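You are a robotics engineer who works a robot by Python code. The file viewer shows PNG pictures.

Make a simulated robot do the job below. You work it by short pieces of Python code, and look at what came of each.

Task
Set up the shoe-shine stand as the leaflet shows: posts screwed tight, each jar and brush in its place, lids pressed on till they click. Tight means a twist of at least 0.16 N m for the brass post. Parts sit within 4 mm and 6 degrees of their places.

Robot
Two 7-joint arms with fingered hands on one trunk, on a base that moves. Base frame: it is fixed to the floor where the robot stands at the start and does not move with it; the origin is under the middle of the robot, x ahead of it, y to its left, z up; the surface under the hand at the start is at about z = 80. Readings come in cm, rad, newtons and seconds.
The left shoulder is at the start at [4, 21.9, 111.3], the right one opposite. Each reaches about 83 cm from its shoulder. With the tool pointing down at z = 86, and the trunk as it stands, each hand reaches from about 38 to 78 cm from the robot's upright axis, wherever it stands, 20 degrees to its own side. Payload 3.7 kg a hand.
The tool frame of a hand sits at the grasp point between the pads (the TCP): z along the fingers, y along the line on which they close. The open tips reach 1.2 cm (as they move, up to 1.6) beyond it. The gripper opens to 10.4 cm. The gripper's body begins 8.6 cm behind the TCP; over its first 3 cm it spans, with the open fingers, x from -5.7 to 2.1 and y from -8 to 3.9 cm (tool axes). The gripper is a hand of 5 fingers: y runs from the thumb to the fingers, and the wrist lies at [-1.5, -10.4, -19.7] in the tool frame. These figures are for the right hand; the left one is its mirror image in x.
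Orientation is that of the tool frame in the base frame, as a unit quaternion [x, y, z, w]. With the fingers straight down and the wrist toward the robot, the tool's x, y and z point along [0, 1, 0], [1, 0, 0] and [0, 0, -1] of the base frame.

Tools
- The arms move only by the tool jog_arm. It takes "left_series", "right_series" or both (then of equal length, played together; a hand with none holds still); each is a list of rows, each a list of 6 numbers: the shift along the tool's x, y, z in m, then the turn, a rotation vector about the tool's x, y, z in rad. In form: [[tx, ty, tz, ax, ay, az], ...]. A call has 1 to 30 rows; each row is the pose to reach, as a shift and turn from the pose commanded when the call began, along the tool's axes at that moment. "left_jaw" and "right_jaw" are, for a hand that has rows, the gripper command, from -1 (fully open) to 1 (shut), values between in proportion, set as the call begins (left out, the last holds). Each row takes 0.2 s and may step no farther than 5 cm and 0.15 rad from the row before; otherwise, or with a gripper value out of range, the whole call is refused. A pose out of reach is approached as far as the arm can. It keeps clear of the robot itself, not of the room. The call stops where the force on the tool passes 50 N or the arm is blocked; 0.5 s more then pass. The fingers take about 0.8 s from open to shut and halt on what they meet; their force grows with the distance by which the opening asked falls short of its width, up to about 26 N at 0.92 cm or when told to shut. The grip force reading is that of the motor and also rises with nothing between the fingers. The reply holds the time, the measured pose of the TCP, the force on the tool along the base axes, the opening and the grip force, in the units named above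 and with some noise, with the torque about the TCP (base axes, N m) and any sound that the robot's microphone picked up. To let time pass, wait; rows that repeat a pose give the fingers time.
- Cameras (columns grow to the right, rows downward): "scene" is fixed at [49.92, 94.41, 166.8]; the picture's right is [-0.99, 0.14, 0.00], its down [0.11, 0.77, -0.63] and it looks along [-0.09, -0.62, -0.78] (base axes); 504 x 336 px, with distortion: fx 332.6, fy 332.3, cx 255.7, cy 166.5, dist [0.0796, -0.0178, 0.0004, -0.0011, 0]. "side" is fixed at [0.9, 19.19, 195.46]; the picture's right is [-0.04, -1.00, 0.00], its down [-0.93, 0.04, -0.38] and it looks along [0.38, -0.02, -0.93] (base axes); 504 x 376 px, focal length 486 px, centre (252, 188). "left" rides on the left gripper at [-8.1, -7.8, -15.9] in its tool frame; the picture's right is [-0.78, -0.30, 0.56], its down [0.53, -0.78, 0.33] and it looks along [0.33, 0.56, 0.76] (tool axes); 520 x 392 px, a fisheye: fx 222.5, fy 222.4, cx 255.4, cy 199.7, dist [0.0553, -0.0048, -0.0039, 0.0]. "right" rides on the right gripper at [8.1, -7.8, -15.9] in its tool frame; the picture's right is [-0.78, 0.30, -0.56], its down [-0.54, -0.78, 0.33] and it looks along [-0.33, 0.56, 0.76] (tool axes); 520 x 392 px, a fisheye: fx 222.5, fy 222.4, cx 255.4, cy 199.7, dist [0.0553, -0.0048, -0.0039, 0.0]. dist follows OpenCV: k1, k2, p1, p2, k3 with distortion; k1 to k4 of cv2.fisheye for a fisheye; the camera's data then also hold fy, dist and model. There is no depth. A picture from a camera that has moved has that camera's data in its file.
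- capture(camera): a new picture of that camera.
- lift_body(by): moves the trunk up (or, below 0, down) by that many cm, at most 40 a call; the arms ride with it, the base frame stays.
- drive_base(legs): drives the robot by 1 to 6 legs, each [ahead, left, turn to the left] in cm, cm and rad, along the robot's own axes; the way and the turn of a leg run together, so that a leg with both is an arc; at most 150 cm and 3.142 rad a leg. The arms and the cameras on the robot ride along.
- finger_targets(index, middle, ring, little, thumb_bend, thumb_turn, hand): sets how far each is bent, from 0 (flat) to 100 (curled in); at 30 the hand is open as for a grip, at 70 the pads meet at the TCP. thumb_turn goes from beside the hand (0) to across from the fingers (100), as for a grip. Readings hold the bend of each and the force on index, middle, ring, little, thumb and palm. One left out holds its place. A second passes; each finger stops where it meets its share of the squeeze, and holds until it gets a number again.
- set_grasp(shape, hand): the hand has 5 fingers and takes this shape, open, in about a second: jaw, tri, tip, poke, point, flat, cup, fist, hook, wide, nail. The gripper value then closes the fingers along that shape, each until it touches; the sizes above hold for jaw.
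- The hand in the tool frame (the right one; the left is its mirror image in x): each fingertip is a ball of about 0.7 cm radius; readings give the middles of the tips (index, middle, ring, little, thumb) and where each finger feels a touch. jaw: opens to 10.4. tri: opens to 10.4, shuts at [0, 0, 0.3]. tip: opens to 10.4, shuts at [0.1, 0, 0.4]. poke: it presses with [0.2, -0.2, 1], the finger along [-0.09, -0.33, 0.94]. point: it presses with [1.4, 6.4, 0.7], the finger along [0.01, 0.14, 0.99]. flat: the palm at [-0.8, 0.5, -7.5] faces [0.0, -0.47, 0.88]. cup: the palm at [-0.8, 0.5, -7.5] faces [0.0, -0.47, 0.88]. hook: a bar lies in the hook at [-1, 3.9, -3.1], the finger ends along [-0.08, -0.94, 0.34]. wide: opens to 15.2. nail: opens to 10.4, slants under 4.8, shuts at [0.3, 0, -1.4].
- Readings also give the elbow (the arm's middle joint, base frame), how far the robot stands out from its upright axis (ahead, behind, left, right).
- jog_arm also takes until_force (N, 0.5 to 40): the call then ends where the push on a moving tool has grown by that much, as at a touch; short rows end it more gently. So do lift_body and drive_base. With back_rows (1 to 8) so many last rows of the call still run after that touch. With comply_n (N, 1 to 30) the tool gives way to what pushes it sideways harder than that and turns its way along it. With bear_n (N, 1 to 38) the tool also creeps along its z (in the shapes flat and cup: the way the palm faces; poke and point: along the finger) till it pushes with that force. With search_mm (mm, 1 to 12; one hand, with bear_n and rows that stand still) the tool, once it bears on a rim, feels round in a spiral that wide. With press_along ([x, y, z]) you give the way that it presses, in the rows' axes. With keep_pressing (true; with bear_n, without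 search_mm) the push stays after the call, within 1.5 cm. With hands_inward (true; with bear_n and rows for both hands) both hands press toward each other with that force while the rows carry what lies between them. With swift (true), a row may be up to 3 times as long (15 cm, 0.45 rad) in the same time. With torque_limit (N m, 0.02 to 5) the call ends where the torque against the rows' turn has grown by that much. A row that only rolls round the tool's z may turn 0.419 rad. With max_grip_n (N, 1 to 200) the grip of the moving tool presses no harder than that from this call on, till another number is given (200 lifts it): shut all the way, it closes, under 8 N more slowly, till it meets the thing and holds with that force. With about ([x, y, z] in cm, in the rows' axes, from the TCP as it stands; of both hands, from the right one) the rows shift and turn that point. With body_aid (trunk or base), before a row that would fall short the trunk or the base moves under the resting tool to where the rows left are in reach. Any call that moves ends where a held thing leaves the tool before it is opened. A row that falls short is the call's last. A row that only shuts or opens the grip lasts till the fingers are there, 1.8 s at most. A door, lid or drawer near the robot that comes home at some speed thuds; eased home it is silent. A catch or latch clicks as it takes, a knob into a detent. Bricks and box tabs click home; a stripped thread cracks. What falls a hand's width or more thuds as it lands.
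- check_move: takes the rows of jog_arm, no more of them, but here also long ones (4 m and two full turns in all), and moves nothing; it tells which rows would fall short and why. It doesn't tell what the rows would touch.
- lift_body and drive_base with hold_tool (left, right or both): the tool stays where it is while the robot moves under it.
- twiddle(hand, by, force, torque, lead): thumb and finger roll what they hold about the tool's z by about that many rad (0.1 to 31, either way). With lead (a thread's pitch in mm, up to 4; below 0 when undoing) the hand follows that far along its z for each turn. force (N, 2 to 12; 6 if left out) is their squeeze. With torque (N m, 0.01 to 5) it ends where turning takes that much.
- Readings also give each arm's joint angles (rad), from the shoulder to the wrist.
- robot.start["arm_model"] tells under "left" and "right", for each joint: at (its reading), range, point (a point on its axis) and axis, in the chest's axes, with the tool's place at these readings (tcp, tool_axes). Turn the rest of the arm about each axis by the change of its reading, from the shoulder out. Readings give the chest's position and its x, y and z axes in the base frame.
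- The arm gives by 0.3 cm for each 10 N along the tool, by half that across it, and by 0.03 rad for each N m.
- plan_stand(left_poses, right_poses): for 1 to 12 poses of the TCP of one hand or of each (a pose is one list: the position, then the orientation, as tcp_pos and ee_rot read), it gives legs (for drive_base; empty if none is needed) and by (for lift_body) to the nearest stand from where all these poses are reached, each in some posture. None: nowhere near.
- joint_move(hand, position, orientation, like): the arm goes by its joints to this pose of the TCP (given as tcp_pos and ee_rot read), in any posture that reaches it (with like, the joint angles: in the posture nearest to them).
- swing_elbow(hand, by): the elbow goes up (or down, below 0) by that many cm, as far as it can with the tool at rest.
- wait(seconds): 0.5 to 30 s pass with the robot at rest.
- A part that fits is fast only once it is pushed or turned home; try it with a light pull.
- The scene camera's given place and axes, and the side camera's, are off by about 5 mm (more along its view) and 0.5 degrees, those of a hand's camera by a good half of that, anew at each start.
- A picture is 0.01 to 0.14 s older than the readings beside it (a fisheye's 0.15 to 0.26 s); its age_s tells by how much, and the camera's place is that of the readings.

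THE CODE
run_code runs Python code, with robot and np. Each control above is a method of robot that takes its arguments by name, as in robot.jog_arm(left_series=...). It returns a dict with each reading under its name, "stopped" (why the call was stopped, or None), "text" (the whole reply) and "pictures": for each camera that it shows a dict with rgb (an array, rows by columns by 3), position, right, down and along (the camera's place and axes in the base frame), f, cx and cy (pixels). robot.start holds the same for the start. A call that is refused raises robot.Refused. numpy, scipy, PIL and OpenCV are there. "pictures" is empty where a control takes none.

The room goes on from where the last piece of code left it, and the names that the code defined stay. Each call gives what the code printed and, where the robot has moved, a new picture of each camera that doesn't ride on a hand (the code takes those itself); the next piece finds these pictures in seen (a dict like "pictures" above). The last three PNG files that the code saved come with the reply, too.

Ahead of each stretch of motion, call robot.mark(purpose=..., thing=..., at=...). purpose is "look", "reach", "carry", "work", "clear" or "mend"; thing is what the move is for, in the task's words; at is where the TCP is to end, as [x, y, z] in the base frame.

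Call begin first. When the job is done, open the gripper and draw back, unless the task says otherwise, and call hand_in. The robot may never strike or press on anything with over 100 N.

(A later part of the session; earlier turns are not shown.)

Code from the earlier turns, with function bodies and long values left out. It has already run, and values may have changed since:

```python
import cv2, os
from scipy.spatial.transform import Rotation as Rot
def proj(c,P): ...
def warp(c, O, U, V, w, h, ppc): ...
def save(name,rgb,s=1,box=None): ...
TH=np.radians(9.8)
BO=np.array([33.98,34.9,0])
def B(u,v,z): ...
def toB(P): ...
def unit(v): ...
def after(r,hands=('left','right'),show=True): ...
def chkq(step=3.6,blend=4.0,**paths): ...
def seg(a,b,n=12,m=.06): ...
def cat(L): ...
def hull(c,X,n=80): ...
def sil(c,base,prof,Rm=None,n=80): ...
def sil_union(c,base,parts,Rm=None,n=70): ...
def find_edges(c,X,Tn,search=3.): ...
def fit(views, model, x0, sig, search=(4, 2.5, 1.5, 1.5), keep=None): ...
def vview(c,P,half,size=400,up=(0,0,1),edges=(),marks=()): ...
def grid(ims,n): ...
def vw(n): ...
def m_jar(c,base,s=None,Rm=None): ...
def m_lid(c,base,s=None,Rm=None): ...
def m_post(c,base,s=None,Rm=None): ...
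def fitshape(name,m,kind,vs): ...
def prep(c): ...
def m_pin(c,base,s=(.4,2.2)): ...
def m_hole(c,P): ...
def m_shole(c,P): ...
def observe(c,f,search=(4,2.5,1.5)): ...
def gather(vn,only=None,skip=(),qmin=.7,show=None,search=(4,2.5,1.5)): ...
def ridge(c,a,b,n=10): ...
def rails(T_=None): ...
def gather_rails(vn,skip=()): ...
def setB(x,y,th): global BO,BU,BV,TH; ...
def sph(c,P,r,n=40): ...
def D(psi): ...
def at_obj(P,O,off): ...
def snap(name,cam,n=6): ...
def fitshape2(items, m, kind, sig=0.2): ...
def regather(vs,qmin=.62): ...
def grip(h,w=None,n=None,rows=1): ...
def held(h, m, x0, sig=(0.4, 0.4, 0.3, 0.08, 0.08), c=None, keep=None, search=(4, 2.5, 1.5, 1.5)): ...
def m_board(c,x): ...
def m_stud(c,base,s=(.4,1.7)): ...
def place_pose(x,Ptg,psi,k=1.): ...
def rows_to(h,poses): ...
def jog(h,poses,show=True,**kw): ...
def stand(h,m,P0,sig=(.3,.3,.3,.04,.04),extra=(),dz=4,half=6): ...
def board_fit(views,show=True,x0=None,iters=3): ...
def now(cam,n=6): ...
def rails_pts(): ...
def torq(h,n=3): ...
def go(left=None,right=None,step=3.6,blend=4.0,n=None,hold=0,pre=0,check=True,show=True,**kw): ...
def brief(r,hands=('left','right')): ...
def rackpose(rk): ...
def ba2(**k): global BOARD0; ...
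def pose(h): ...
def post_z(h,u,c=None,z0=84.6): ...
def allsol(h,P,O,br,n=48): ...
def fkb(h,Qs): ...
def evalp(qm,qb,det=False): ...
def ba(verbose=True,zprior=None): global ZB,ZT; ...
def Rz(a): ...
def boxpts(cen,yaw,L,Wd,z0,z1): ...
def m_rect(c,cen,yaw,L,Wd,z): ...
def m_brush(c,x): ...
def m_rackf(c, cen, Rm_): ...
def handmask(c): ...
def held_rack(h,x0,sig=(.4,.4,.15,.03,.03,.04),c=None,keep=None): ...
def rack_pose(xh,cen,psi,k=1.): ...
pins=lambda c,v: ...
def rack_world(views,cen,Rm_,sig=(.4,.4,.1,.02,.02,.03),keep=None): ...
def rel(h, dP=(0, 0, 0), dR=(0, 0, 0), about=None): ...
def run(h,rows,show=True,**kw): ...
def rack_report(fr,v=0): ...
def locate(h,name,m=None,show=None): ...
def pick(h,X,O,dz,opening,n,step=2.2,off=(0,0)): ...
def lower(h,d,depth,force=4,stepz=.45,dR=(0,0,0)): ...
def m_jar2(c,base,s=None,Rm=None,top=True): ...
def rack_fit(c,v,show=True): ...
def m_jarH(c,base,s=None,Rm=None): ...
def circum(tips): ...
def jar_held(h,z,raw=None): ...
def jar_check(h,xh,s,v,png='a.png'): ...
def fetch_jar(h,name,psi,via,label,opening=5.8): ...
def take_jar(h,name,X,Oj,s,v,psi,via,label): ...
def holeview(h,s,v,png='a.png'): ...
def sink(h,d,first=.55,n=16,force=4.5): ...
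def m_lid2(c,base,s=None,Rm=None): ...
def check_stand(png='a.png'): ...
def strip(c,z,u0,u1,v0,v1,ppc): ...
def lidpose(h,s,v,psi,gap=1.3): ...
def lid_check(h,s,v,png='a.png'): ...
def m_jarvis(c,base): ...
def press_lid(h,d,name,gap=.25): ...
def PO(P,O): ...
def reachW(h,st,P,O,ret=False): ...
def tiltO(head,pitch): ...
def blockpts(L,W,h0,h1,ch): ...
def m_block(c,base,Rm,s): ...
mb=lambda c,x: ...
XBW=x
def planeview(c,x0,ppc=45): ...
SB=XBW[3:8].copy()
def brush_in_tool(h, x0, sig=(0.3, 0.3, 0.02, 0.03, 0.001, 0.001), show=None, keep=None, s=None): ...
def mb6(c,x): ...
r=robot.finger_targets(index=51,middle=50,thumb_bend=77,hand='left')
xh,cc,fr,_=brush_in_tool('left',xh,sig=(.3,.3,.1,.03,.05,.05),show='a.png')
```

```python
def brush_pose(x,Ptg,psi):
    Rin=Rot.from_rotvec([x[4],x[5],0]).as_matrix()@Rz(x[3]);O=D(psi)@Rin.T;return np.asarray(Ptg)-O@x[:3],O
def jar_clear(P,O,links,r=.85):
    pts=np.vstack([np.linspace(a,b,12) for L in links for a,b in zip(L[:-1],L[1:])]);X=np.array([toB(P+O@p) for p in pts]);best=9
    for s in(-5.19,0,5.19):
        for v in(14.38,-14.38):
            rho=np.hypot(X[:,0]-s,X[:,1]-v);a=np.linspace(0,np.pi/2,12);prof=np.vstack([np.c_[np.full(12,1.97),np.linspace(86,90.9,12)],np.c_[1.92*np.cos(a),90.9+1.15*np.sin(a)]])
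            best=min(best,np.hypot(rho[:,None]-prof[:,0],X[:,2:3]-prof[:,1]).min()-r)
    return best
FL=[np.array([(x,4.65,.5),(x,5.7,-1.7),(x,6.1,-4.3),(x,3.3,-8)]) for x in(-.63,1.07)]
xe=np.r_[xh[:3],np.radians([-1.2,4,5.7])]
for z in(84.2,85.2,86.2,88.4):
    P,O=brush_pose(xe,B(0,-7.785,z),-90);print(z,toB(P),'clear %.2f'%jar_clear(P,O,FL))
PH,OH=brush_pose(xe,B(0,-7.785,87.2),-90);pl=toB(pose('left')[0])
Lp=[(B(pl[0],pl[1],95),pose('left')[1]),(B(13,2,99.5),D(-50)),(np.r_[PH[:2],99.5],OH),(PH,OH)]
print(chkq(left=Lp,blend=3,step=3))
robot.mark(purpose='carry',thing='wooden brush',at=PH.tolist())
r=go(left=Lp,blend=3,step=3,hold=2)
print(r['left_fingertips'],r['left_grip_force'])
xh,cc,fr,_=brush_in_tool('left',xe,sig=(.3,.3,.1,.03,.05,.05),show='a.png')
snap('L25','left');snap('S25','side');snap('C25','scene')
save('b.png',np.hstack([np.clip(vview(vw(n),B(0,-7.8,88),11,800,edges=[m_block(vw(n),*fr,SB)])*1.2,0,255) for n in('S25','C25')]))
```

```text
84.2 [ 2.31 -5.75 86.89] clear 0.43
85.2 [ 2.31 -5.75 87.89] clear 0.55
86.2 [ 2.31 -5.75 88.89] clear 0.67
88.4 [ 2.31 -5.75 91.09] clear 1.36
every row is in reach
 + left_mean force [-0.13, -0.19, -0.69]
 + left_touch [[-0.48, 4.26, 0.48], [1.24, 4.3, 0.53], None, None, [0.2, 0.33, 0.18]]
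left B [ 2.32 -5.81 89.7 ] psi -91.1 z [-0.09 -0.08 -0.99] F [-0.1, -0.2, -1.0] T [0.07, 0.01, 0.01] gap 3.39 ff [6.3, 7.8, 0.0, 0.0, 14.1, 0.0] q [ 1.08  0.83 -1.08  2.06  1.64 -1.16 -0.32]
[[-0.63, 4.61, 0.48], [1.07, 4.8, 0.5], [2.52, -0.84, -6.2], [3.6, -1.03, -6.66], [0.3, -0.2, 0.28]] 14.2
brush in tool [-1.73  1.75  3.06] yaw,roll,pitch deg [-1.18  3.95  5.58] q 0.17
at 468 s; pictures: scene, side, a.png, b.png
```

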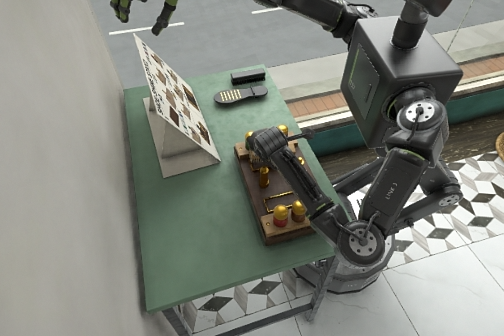

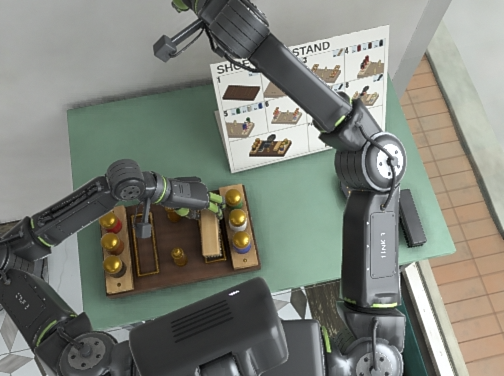

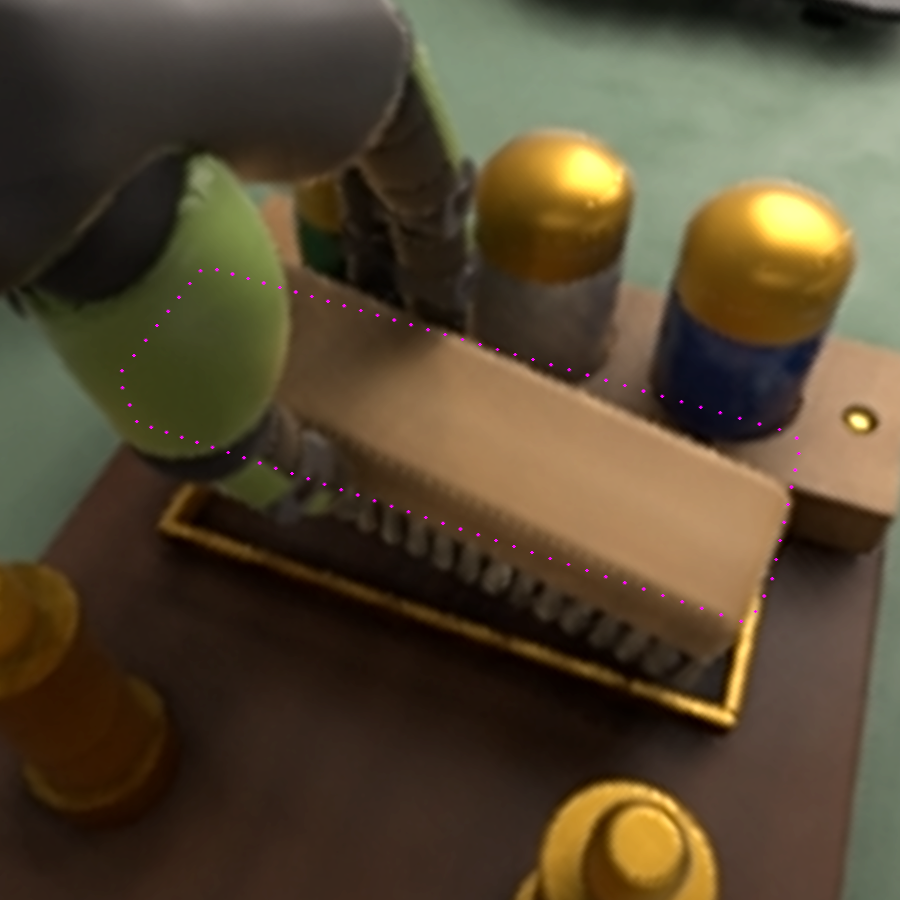

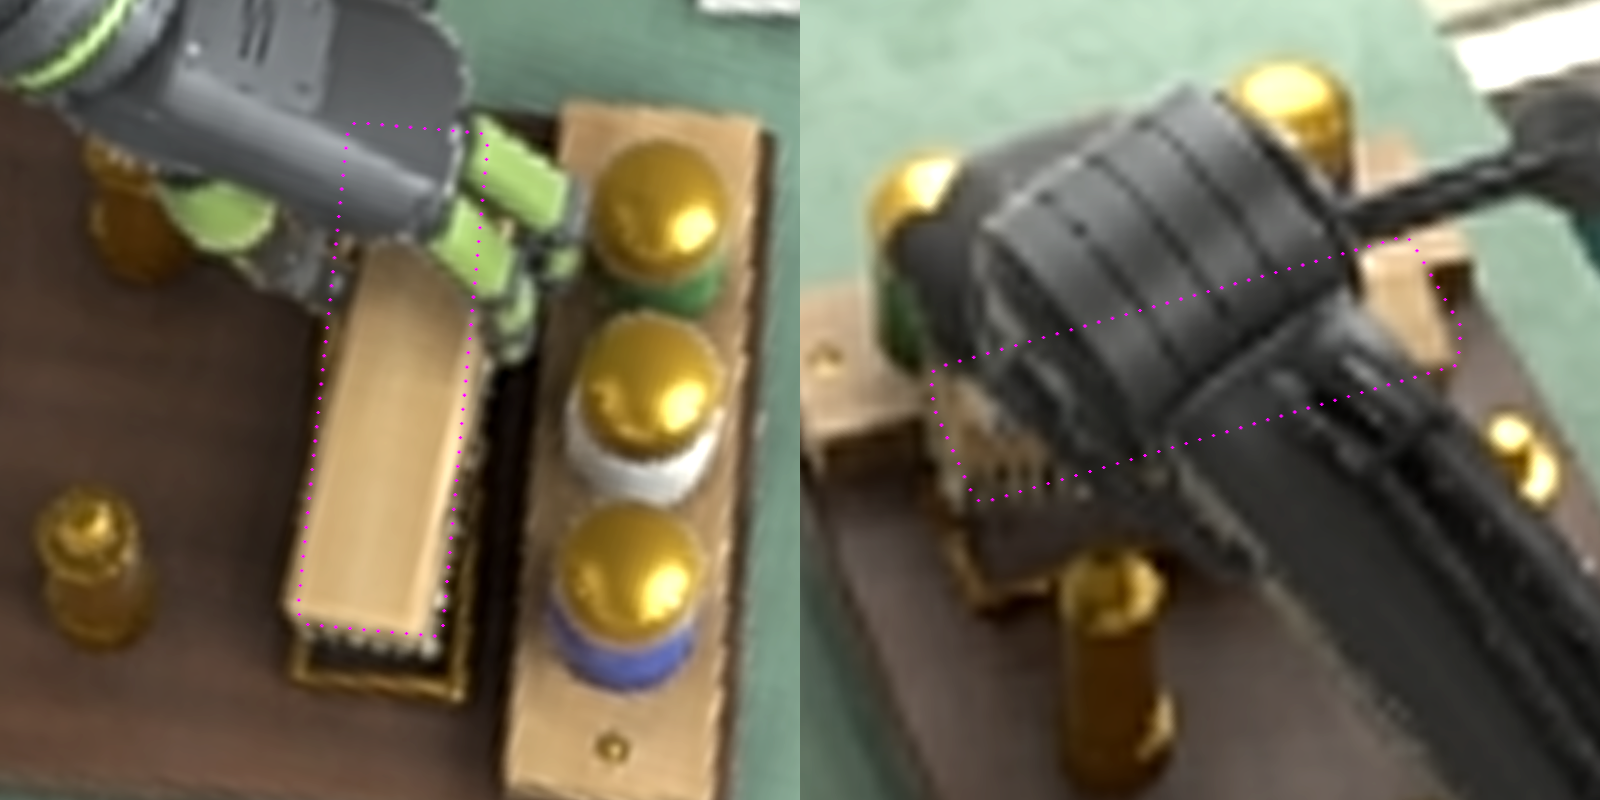

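```python
c=vw('L25');uv=proj(c,np.array([B(0,-7.8,89)]))[0];print(uv)
box=(int(uv[0]-110),int(uv[1]-110),int(uv[0]+130),int(uv[1]+130));print(box)
im=np.clip((np.asarray(c['rgb'],float)/255)**.75*300,0,255);save('a.png',im,5,box)
```

```text
[273.59 207.57]
(163, 97, 403, 337)
at 468 s; pictures: a.png
```

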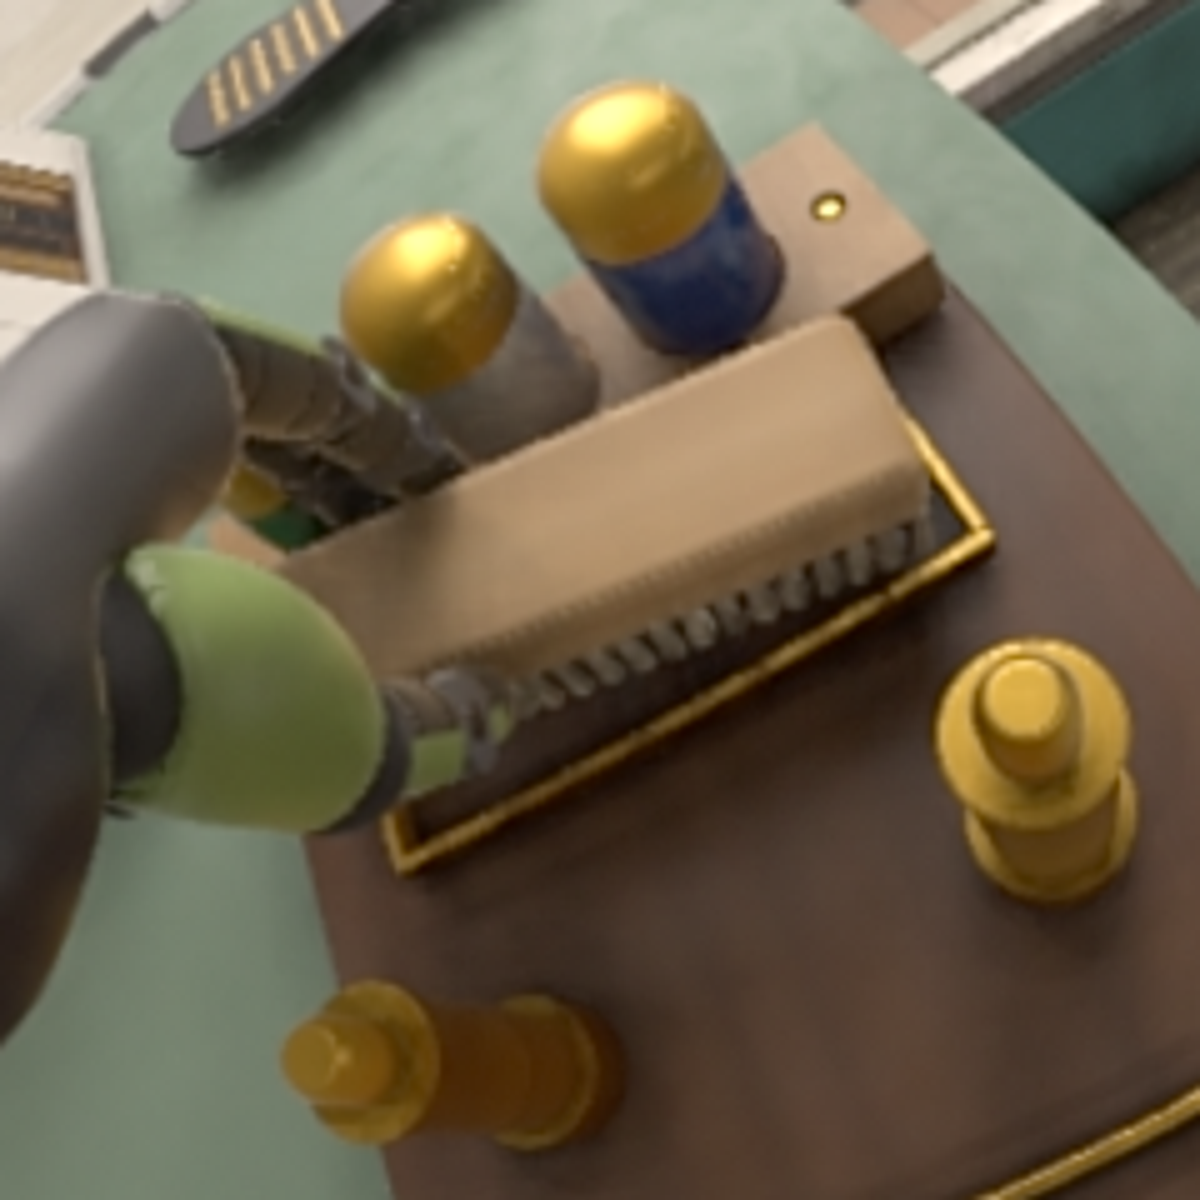

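```python
def register(c,show=True):
    # move the camera so that the board's rails fall where the map has them
    keep_=(BO[0],BO[1],TH);x=board_fit([c],show=False);setB(*keep_)
    Rr=Rz(keep_[2]-x[2]);c=dict(c);c['position']=np.r_[keep_[:2],0]+Rr@(np.asarray(c['position'])-np.r_[x[:2],0])
    for k in('right','down','along'): c[k]=Rr@np.asarray(c[k])
    if show: print(' reg',np.array(x[:2])-keep_[:2],'%.2f deg'%np.degrees(x[2]-keep_[2]))
    return c
def mbB(c,x,s=None): return m_block(c,B(*x[:3]),Rz(TH+x[3])@Rot.from_rotvec([x[4],x[5],0]).as_matrix(),SB if s is None else s)
def occl(c,X):
    P,O=pose_c;cam=np.asarray(c['position']);k=np.ones(len(X),bool)
    for a,b,r in OCC:
        pts=P+np.linspace(a,b,8)@O.T
        for p in pts:
            d=unit(X-cam);t=(p-cam)@d.T;k&=~((np.linalg.norm(cam+d*t[:,None]-p,axis=1)<r)&(t<np.linalg.norm(X-cam,axis=1)+.3))
    return k
OCC=[((0,-2.5,-7),(0,-2.8,-3.5),2.1),((0,-2.8,-2.5),(.2,-.2,.25),1.1),((0,2,-7.5),(1,-6,-14),2.6),((3,1,-6),(3,-6,-14),2.8),((-.6,3,-7.5),(-.6,6,-4),1.1)]
def brush_on_board(x0,s=None,png='a.png',spread=1):
    global pose_c
    pose_c=pose('left');cs_=[register(now('left')),register(now('side'))];res=[]
    for dy in(-.04,0,.04):
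        for dp in(-.06,0,.06):
            x,q=fit(cs_,lambda c,x:mbB(c,x,s),np.array(x0)+spread*np.array([0,0,0,dy,0,dp]),[.4,.4,.3,.05,.06,.06],(5,3,2,1.5),keep=occl);res.append((q,x))
    res.sort(key=lambda t:-t[0])
    for q,x in res[:3]: print('q %.2f'%q,x[:3],'yaw,roll,pitch',np.degrees(x[3:]))
    x=res[0][1]
    def E(c):
        X,T=mbB(c,x,s);return X[occl(c,X)]
    save(png,np.hstack([np.clip(vview(c,B(*x[:3])+[0,0,1],10,900,edges=[E(c),rails_pts()])*1.3,0,255) for c in cs_]));return x,cs_
xb,cs_=brush_on_board([.1,-7.6,87.0,-.04,0,-.04])
```

```text
reg [-0.1  0.1] 0.23 deg
 reg [-0.02 -0.02] -0.05 deg
q 0.71 [ 0.48 -7.94 86.62] yaw,roll,pitch [-4.64 -2.73 -8.11]
q 0.71 [ 0.5  -7.9  86.67] yaw,roll,pitch [-4.14 -2.72 -8.71]
q 0.71 [ 0.47 -7.93 86.62] yaw,roll,pitch [-4.69 -2.46 -7.96]
at 468 s; pictures: a.png
```

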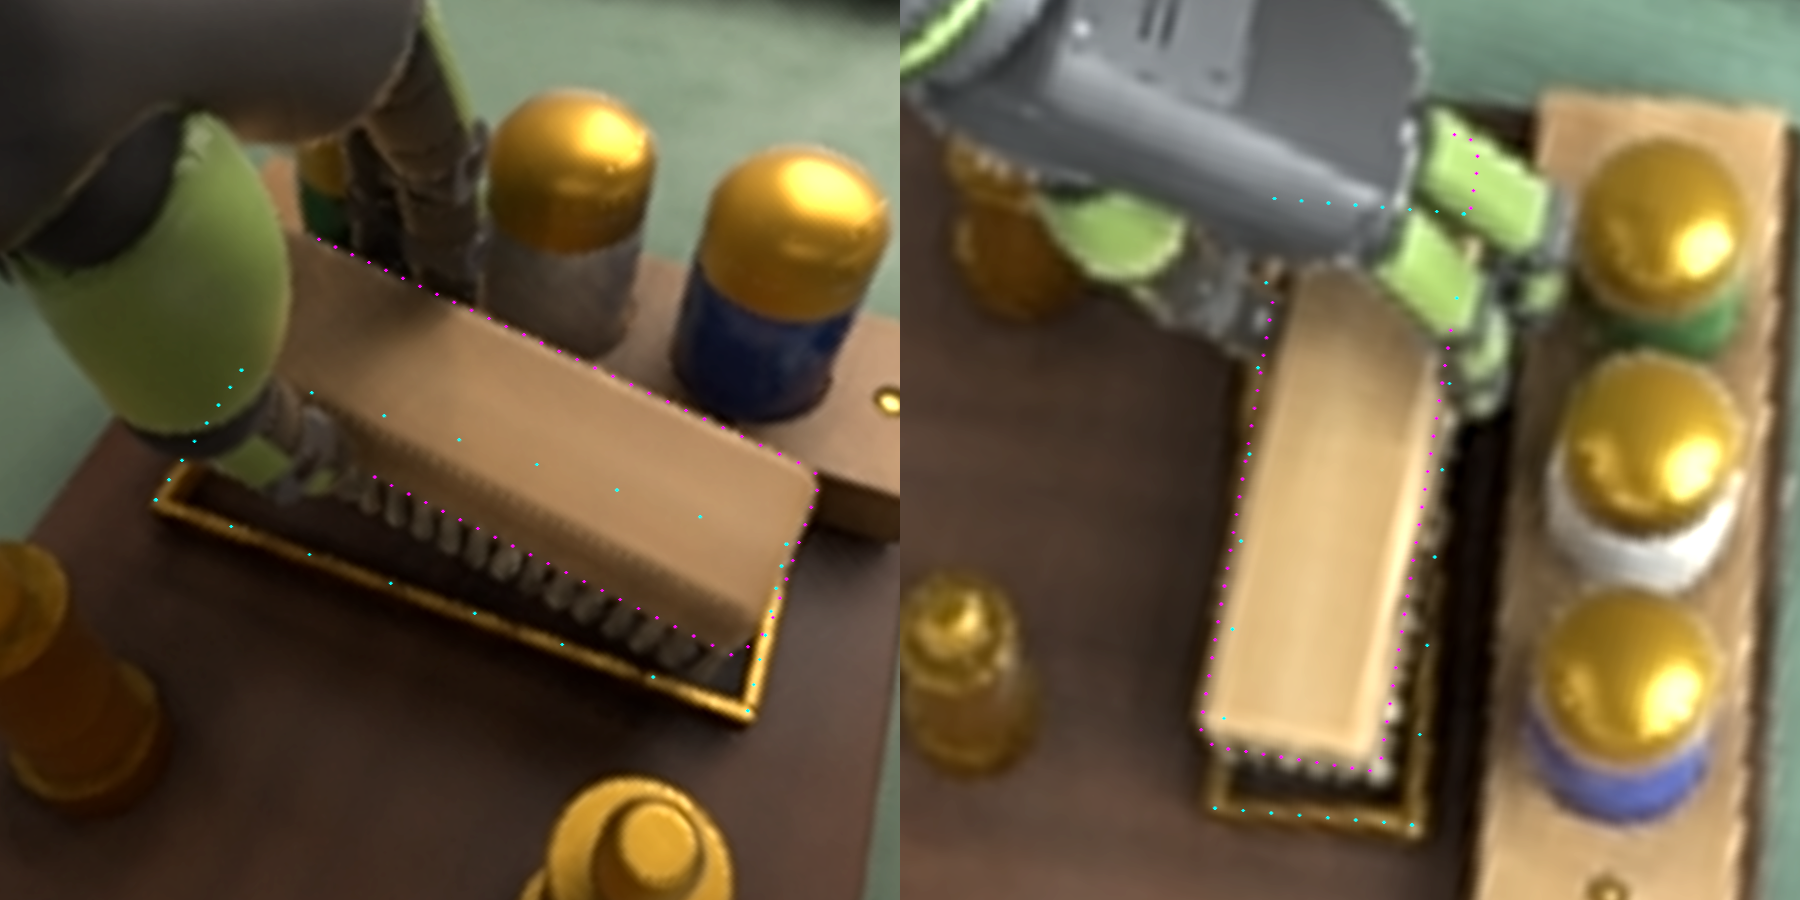

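```python
def ortho_obj(c,base,Rm,z,Lh=8.5,Wh=3.5,ppc=90,lines=(),ulines=()):
    im=np.clip((warp(c,base+Rm@[-Lh,Wh,z],Rm[:,0],-Rm[:,1],2*Lh,2*Wh,ppc)/255)**.75*290,0,255).astype(np.uint8).copy()
    for w in lines:
        for sg in(1,-1):
            for xx in range(0,im.shape[1],40): cv2.line(im,(xx,int((Wh-sg*w)*ppc)),(xx+10,int((Wh-sg*w)*ppc)),(255,0,255),1)
    for w in ulines:
        for sg in(1,-1):
            for yy in range(0,im.shape[0],40): cv2.line(im,(int((Lh+sg*w)*ppc),yy),(int((Lh+sg*w)*ppc),yy+10),(0,255,255),1)
    return im
c=vw('L24');x2,q=fit([c],lambda c,y:mb(c,np.r_[y,XBW[3:]]),XBW[:3],[.3,.3,.03]);print(x2,q)
ims=[ortho_obj(c,np.r_[x2[:2],80.36],Rz(x2[2]),0,lines=(1.7,),ulines=(6.75,))]
c=vw('L2');x2,q=fit([c],lambda c,y:mb(c,np.r_[y,XBW[3:]]),XBW[:3],[.3,.3,.03]);print(x2,q)
ims.append(ortho_obj(c,np.r_[x2[:2],80.36],Rz(x2[2]),0,lines=(1.7,),ulines=(6.75,)))
save('a.png',np.vstack(ims))
Rb=Rz(TH+xb[3])@Rot.from_rotvec([xb[4],xb[5],0]).as_matrix()
save('b.png',np.vstack([ortho_obj(c,B(*xb[:3]),Rb,0,lines=(1.7,),ulines=(6.75,)) for c in cs_]))
```

```text
[52.56 48.8   1.76] 0.7555555555555555
[52.65 48.57  1.76] 0.9555555555555556
at 468 s; pictures: a.png, b.png
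```

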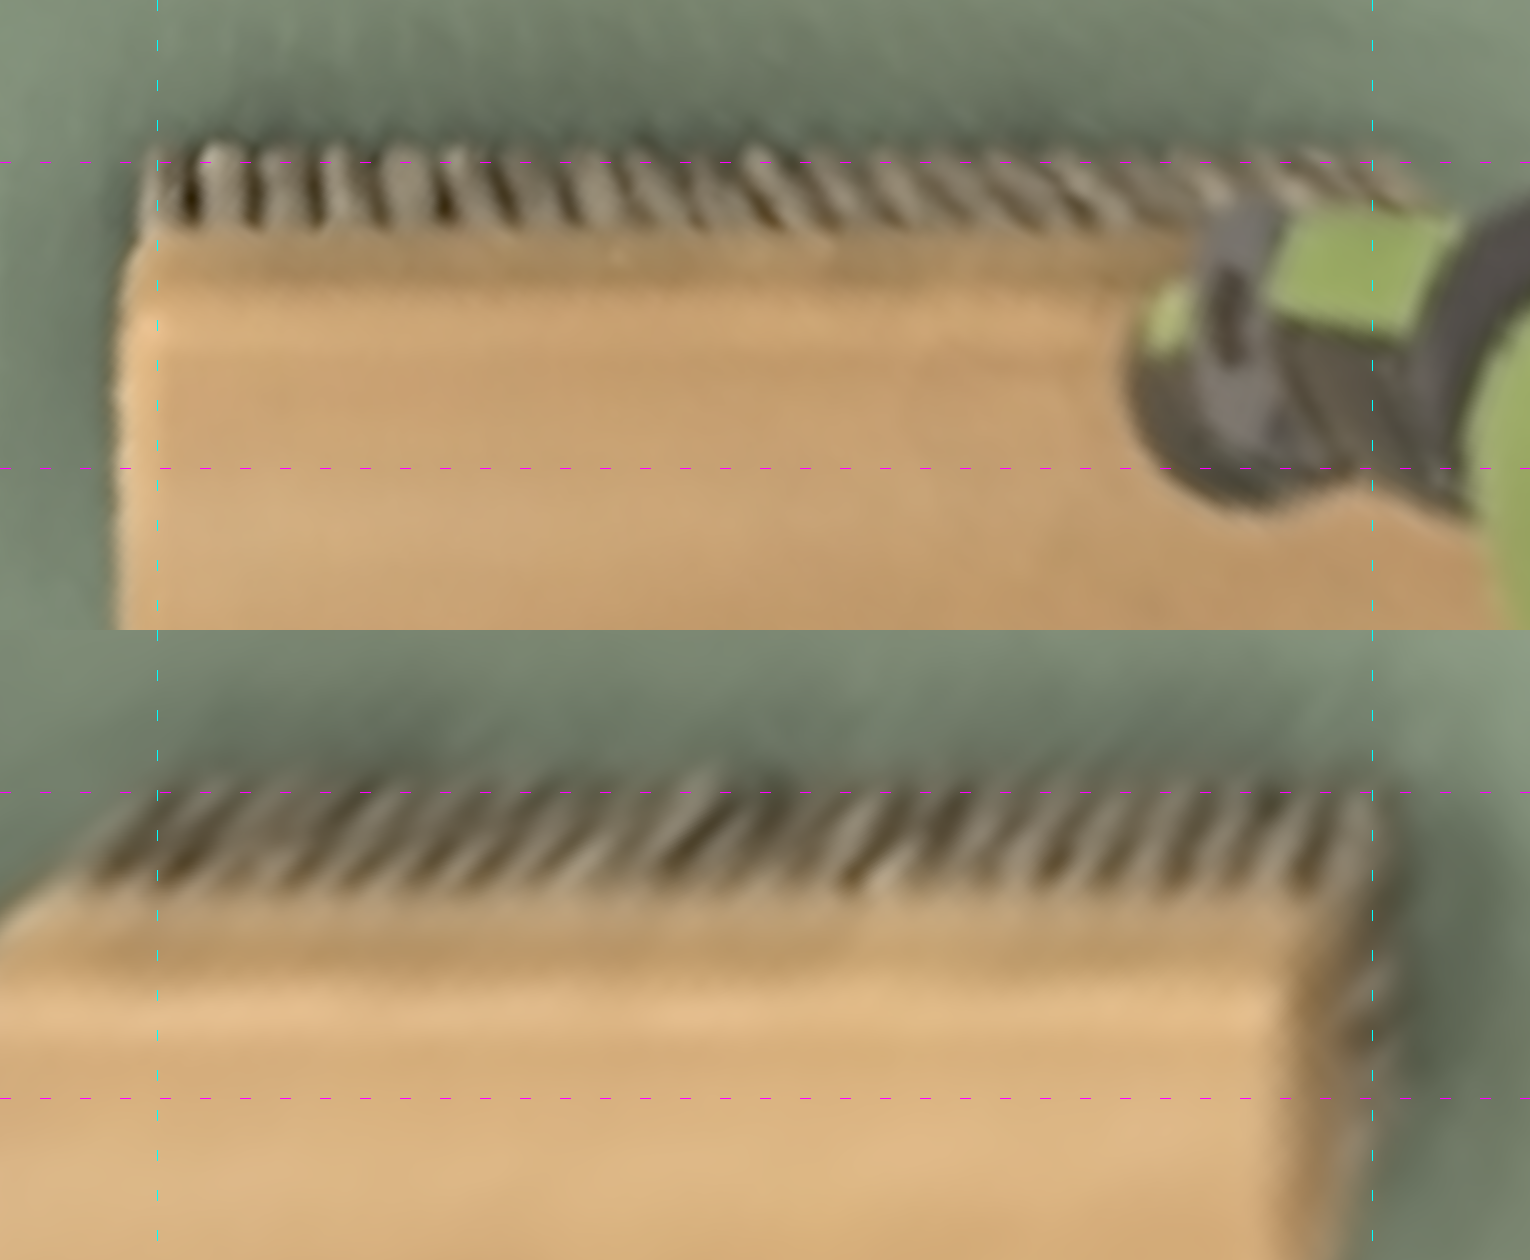

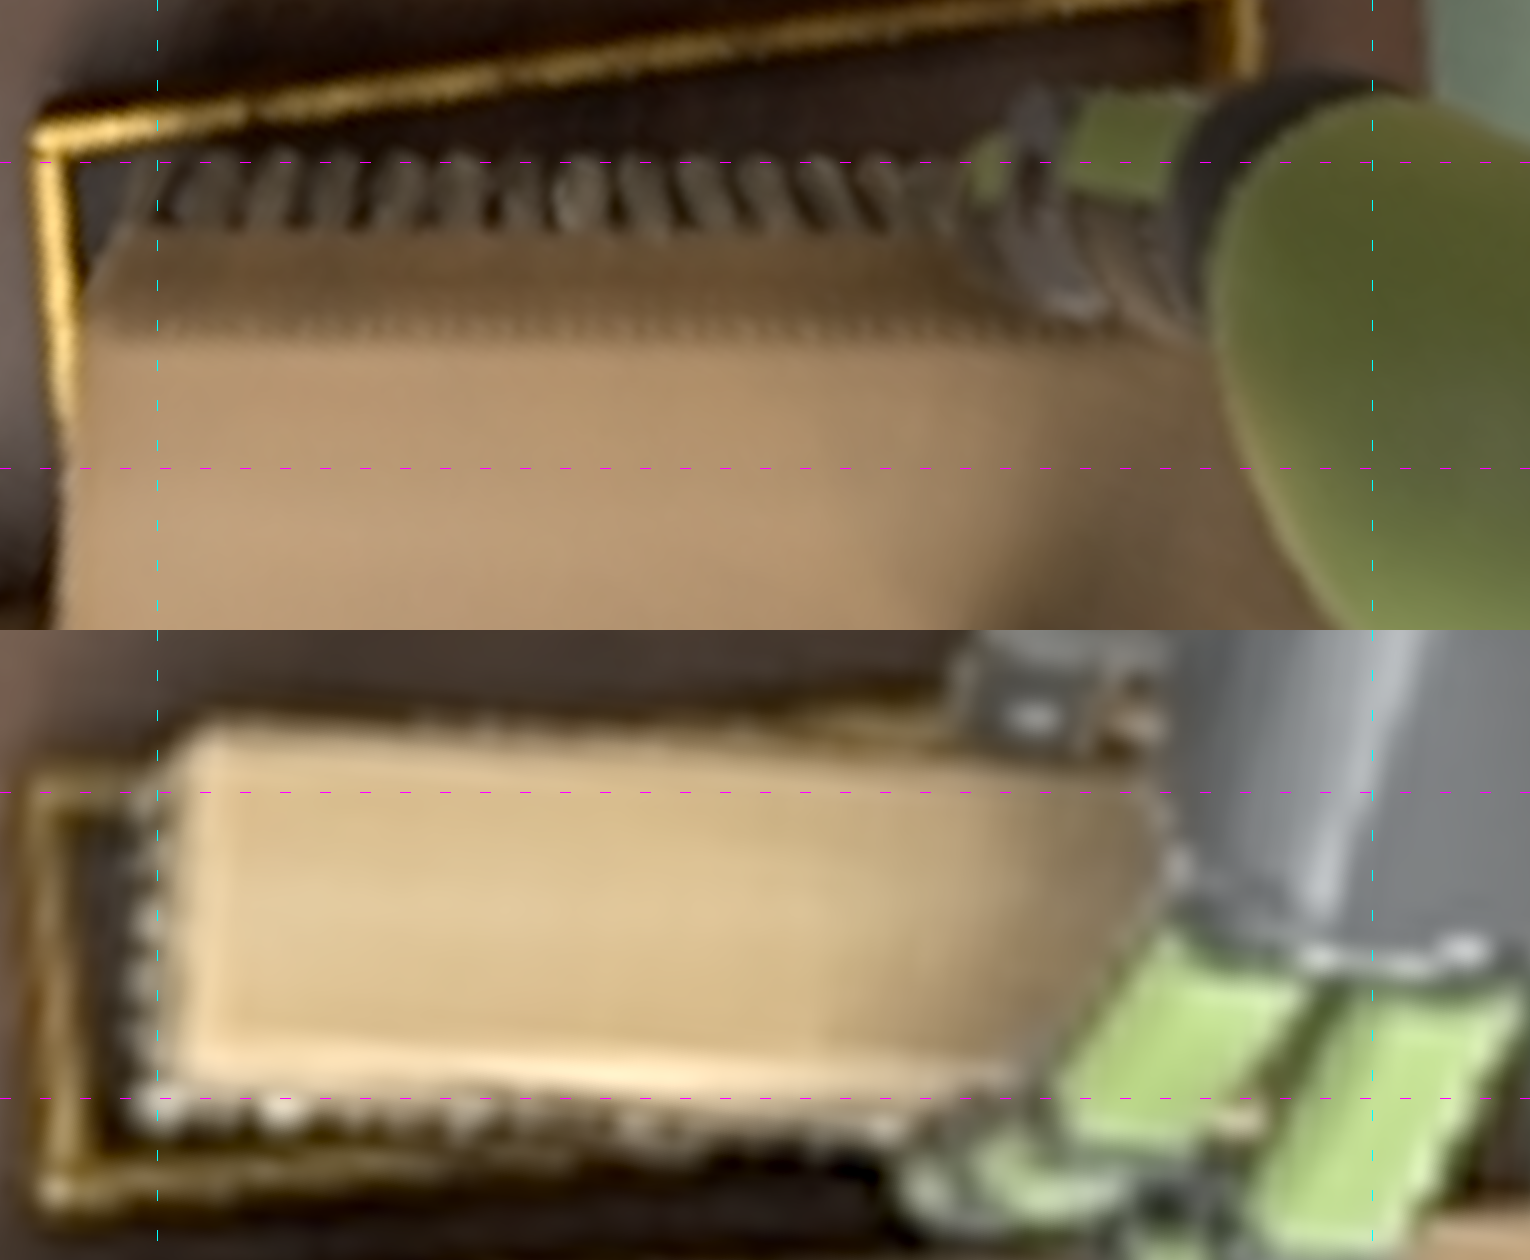

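```python
def brushE(c,base,Rm,s):
    L,W,h0,h1,ch=s;cam=Rm.T@(np.asarray(c['position'])-base)
    pts=np.vstack([blockpts(*s),[(sx*(L/2-.1),sy*(W/2-.06),.06) for sx in(1,-1) for sy in(1,-1)]])
    E=[hull(c,pts@Rm.T+base,110)]
    if abs(cam[1])>.3*cam[2]:
        sy=np.sign(cam[1]);E.append(seg(base+Rm@[-L/2,sy*W/2,h0],base+Rm@[L/2,sy*W/2,h0],24,.05))
    return cat(E)
def mbB(c,x,s=None): return brushE(c,B(*x[:3]),Rz(TH+x[3])@Rot.from_rotvec([x[4],x[5],0]).as_matrix(),SB if s is None else s)
def brush_on_board(x0,s=None,png='a.png',spread=1,cs_=None):
    global pose_c
    pose_c=pose('left');cs_=[register(now('left')),register(now('side'))] if cs_ is None else cs_;res=[]
    for dy in(-.03,0,.03):
        for dp in(-.05,0,.05):
            x=np.array(x0)+spread*np.array([0,0,0,dy,0,dp])
            for rep in range(2): x,q=fit([cs_[0],cs_[1],cs_[1]],lambda c,x:mbB(c,x,s),x,[.4,.4,.3,.08,.08,.1],(3,2,1.5) if rep==0 else (1.5,1.2),keep=occl)
            res.append((q,x))
    res.sort(key=lambda t:-t[0])
    for q,x in res[:4]: print('q %.2f'%q,x[:3],'yaw,roll,pitch',np.degrees(x[3:]))
    x=res[0][1]
    def E(c):
        X,T=mbB(c,x,s);return X[occl(c,X)]
    save(png,np.hstack([np.clip((vview(c,B(*x[:3])+[0,0,1],9,900,edges=[E(c),rails_pts()])/255)**.75*290,0,255) for c in cs_]));return x,cs_
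OCC.append(((1.1,3,-7.5),(1.1,6,-4),1.1));OCC+= [((x_,6,-4),(x_,4.7,.5),.9) for x_ in(-.6,1.1)]
xb,cs_=brush_on_board([.4,-8.15,86.8,np.radians(-7),np.radians(-5),np.radians(-4.5)],cs_=cs_)
Rb=Rz(TH+xb[3])@Rot.from_rotvec([xb[4],xb[5],0]).as_matrix()
save('b.png',np.vstack([ortho_obj(c,B(*xb[:3]),Rb,0,lines=(1.87,),ulines=(6.9,)) for c in cs_]))
```

```text
q 0.74 [ 0.43 -8.12 86.41] yaw,roll,pitch [-6.61 -2.67 -5.55]
q 0.74 [ 0.43 -8.12 86.41] yaw,roll,pitch [-6.6  -2.69 -5.57]
q 0.74 [ 0.43 -8.12 86.41] yaw,roll,pitch [-6.61 -2.67 -5.55]
q 0.74 [ 0.43 -8.12 86.41] yaw,roll,pitch [-6.61 -2.67 -5.54]
at 468 s; pictures: a.png, b.png
```

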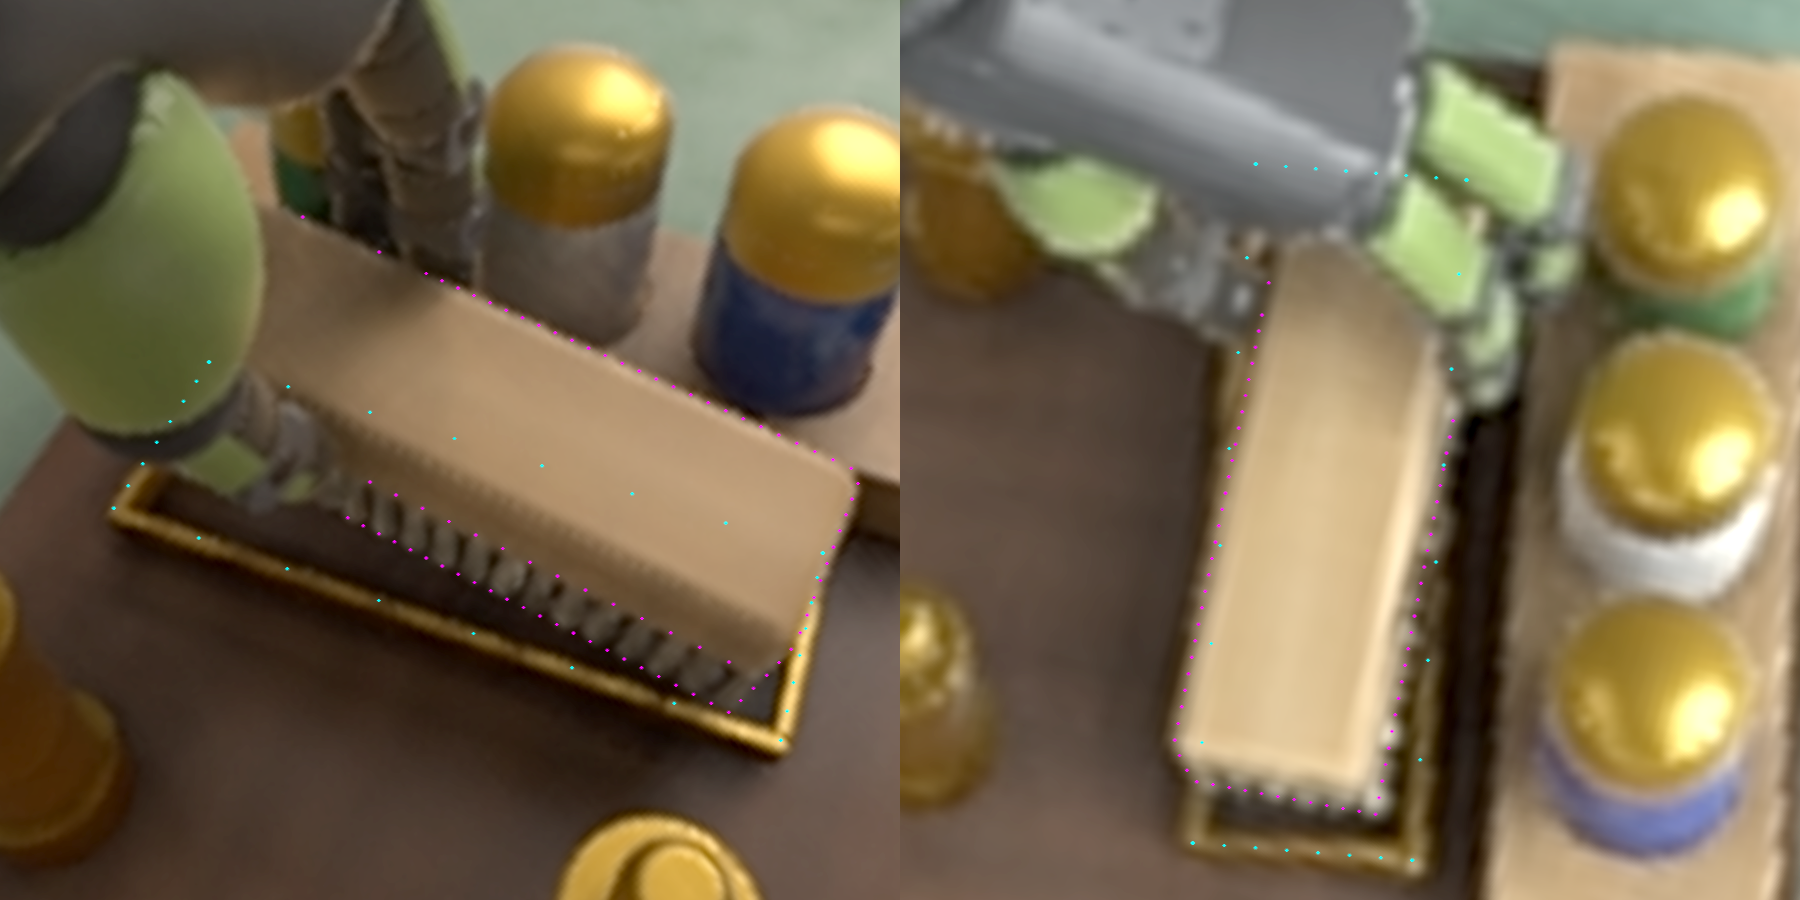

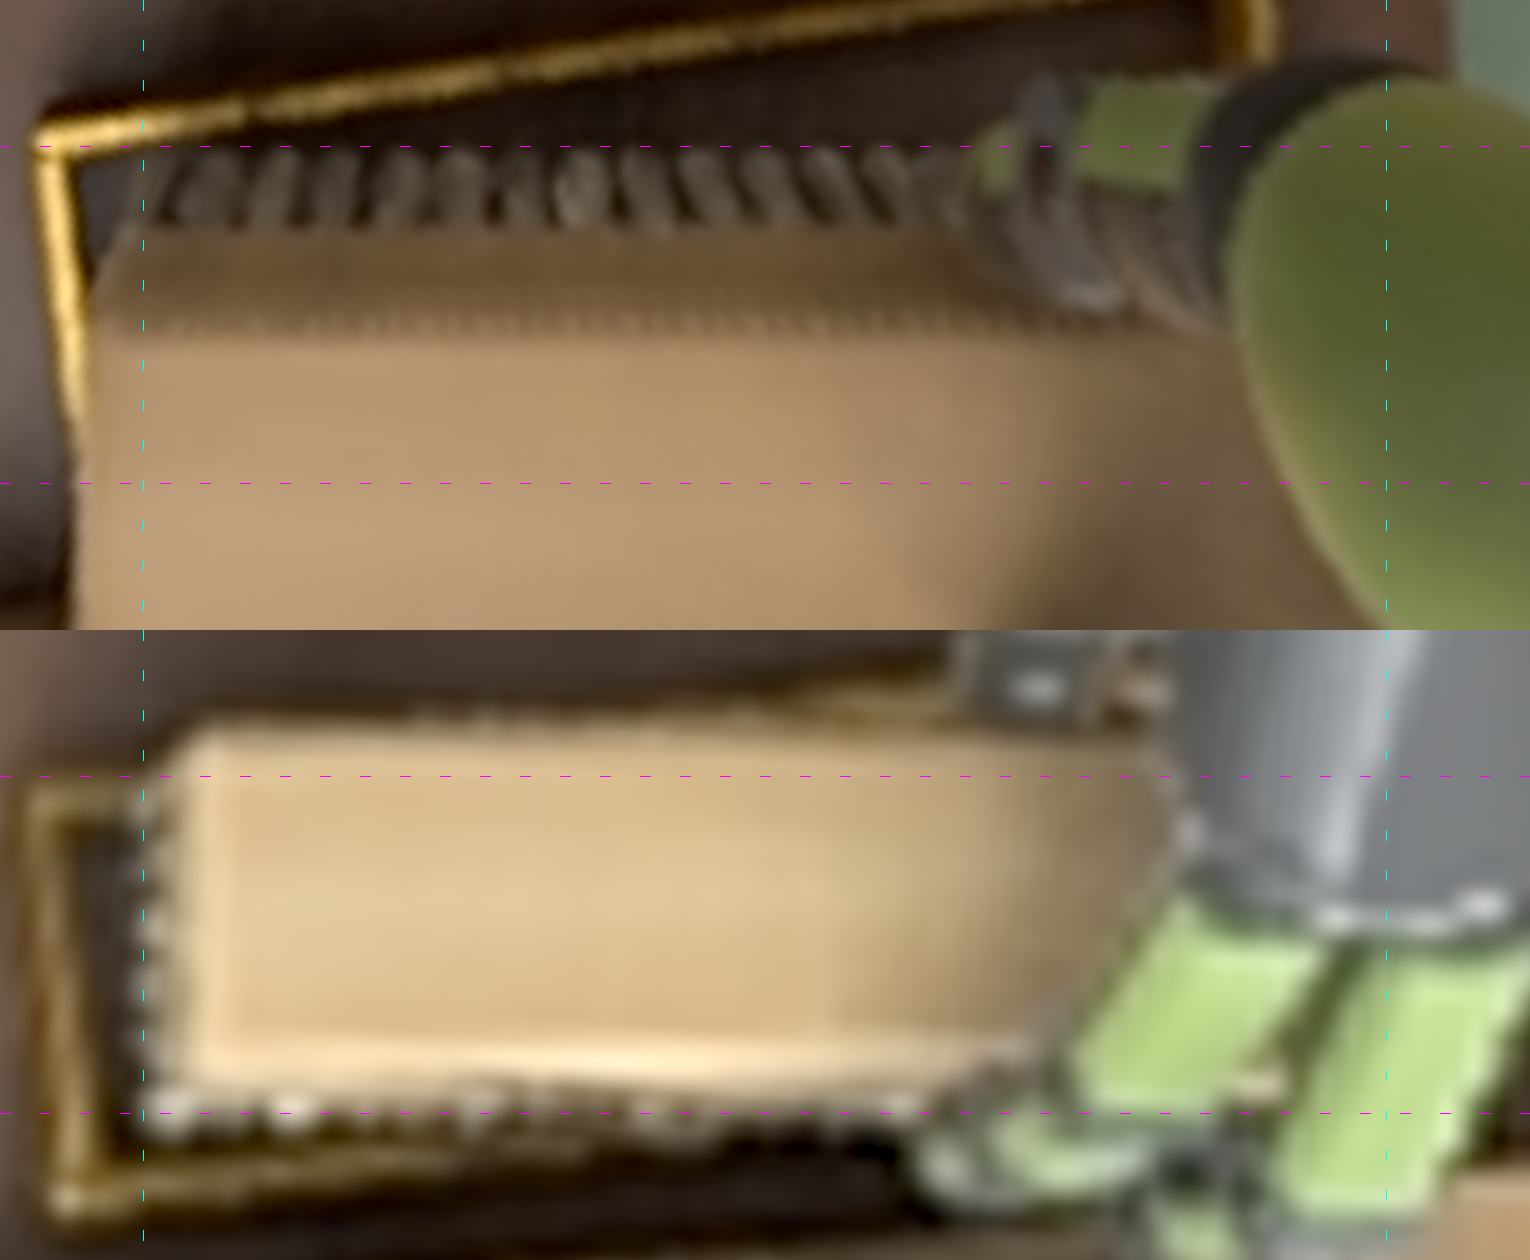

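```python
def brushR(x): return Rz(TH+x[3])@Rot.from_rotvec([x[4],x[5],0]).as_matrix()
def brush_move(x,tg):
    P,O=pose('left');Rm=brushR(tg)@brushR(x).T;return B(*tg[:3])+Rm@(P-B(*x[:3])),Rm@O
xb2=xb.copy();xb2[1]-=.05;xb2[3]-=np.radians(.2);xb2[4]-=np.radians(1)
for pt in(-5.5,-3,-1,0):
    for rl in(-3.7,-2,0):
        Pn,On=brush_move(xb2,np.r_[0,-7.785,84.2,0,np.radians([rl,pt])]);print(pt,rl,toB(Pn),'clear %.2f'%jar_clear(Pn,On,FL))
```

```text
-5.5 -3.7 [ 1.55 -5.18 87.42] clear 1.12
-5.5 -2 [ 1.54 -5.27 87.5 ] clear 0.95
-5.5 0 [ 1.54 -5.38 87.58] clear 0.74
-3 -3.7 [ 1.69 -5.18 87.35] clear 1.07
-3 -2 [ 1.69 -5.27 87.43] clear 0.87
-3 0 [ 1.68 -5.38 87.51] clear 0.63
-1 -3.7 [ 1.8  -5.18 87.29] clear 0.97
-1 -2 [ 1.8  -5.27 87.36] clear 0.76
-1 0 [ 1.8  -5.38 87.45] clear 0.52
0 -3.7 [ 1.86 -5.18 87.26] clear 0.93
0 -2 [ 1.86 -5.27 87.33] clear 0.72
0 0 [ 1.86 -5.38 87.42] clear 0.47
at 468 s; pictures: none, as the robot has not moved
```

```python
tgb=np.r_[.03,-7.785,85.7,0,np.radians([-1.5,-.5])]
Pn,On=brush_move(xb2,tgb)
robot.mark(purpose='carry',thing='wooden brush',at=(Pn-[0,0,1.5]).tolist())
r=go(left=[(Pn,On)],n=4,hold=1)
xb,cs_=brush_on_board(tgb)
save('b.png',np.vstack([ortho_obj(c,B(*xb[:3]),brushR(xb),0,lines=(1.87,),ulines=(6.9,)) for c in cs_]))
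```

```text
+ left_touch [[-0.46, 4.15, 0.51], [1.18, 4.31, 0.54], None, None, [0.28, 0.34, 0.31]]
left B [ 1.94 -5.26 88.83] psi -84.2 z [-0.17 -0.06 -0.98] F [-0.6, 0.0, -1.0] T [0.0, -0.03, -0.01] gap 3.39 ff [6.3, 7.7, 0.0, 0.1, 14.2, 0.0] q [ 1.08  0.84 -1.1   2.07  1.6  -1.18 -0.16]
 reg [-0.12  0.06] 0.25 deg
 reg [ 0.03 -0.01] 0.23 deg
q 0.89 [ 0.02 -7.78 85.87] yaw,roll,pitch [-0.32 -2.02 -0.04]
q 0.89 [ 0.02 -7.78 85.87] yaw,roll,pitch [-0.33 -2.01 -0.03]
q 0.89 [ 0.02 -7.78 85.87] yaw,roll,pitch [-0.33 -2.01 -0.03]
q 0.89 [ 0.02 -7.78 85.87] yaw,roll,pitch [-0.32 -2.   -0.05]
at 469 s; pictures: scene, side, a.png, b.png
```

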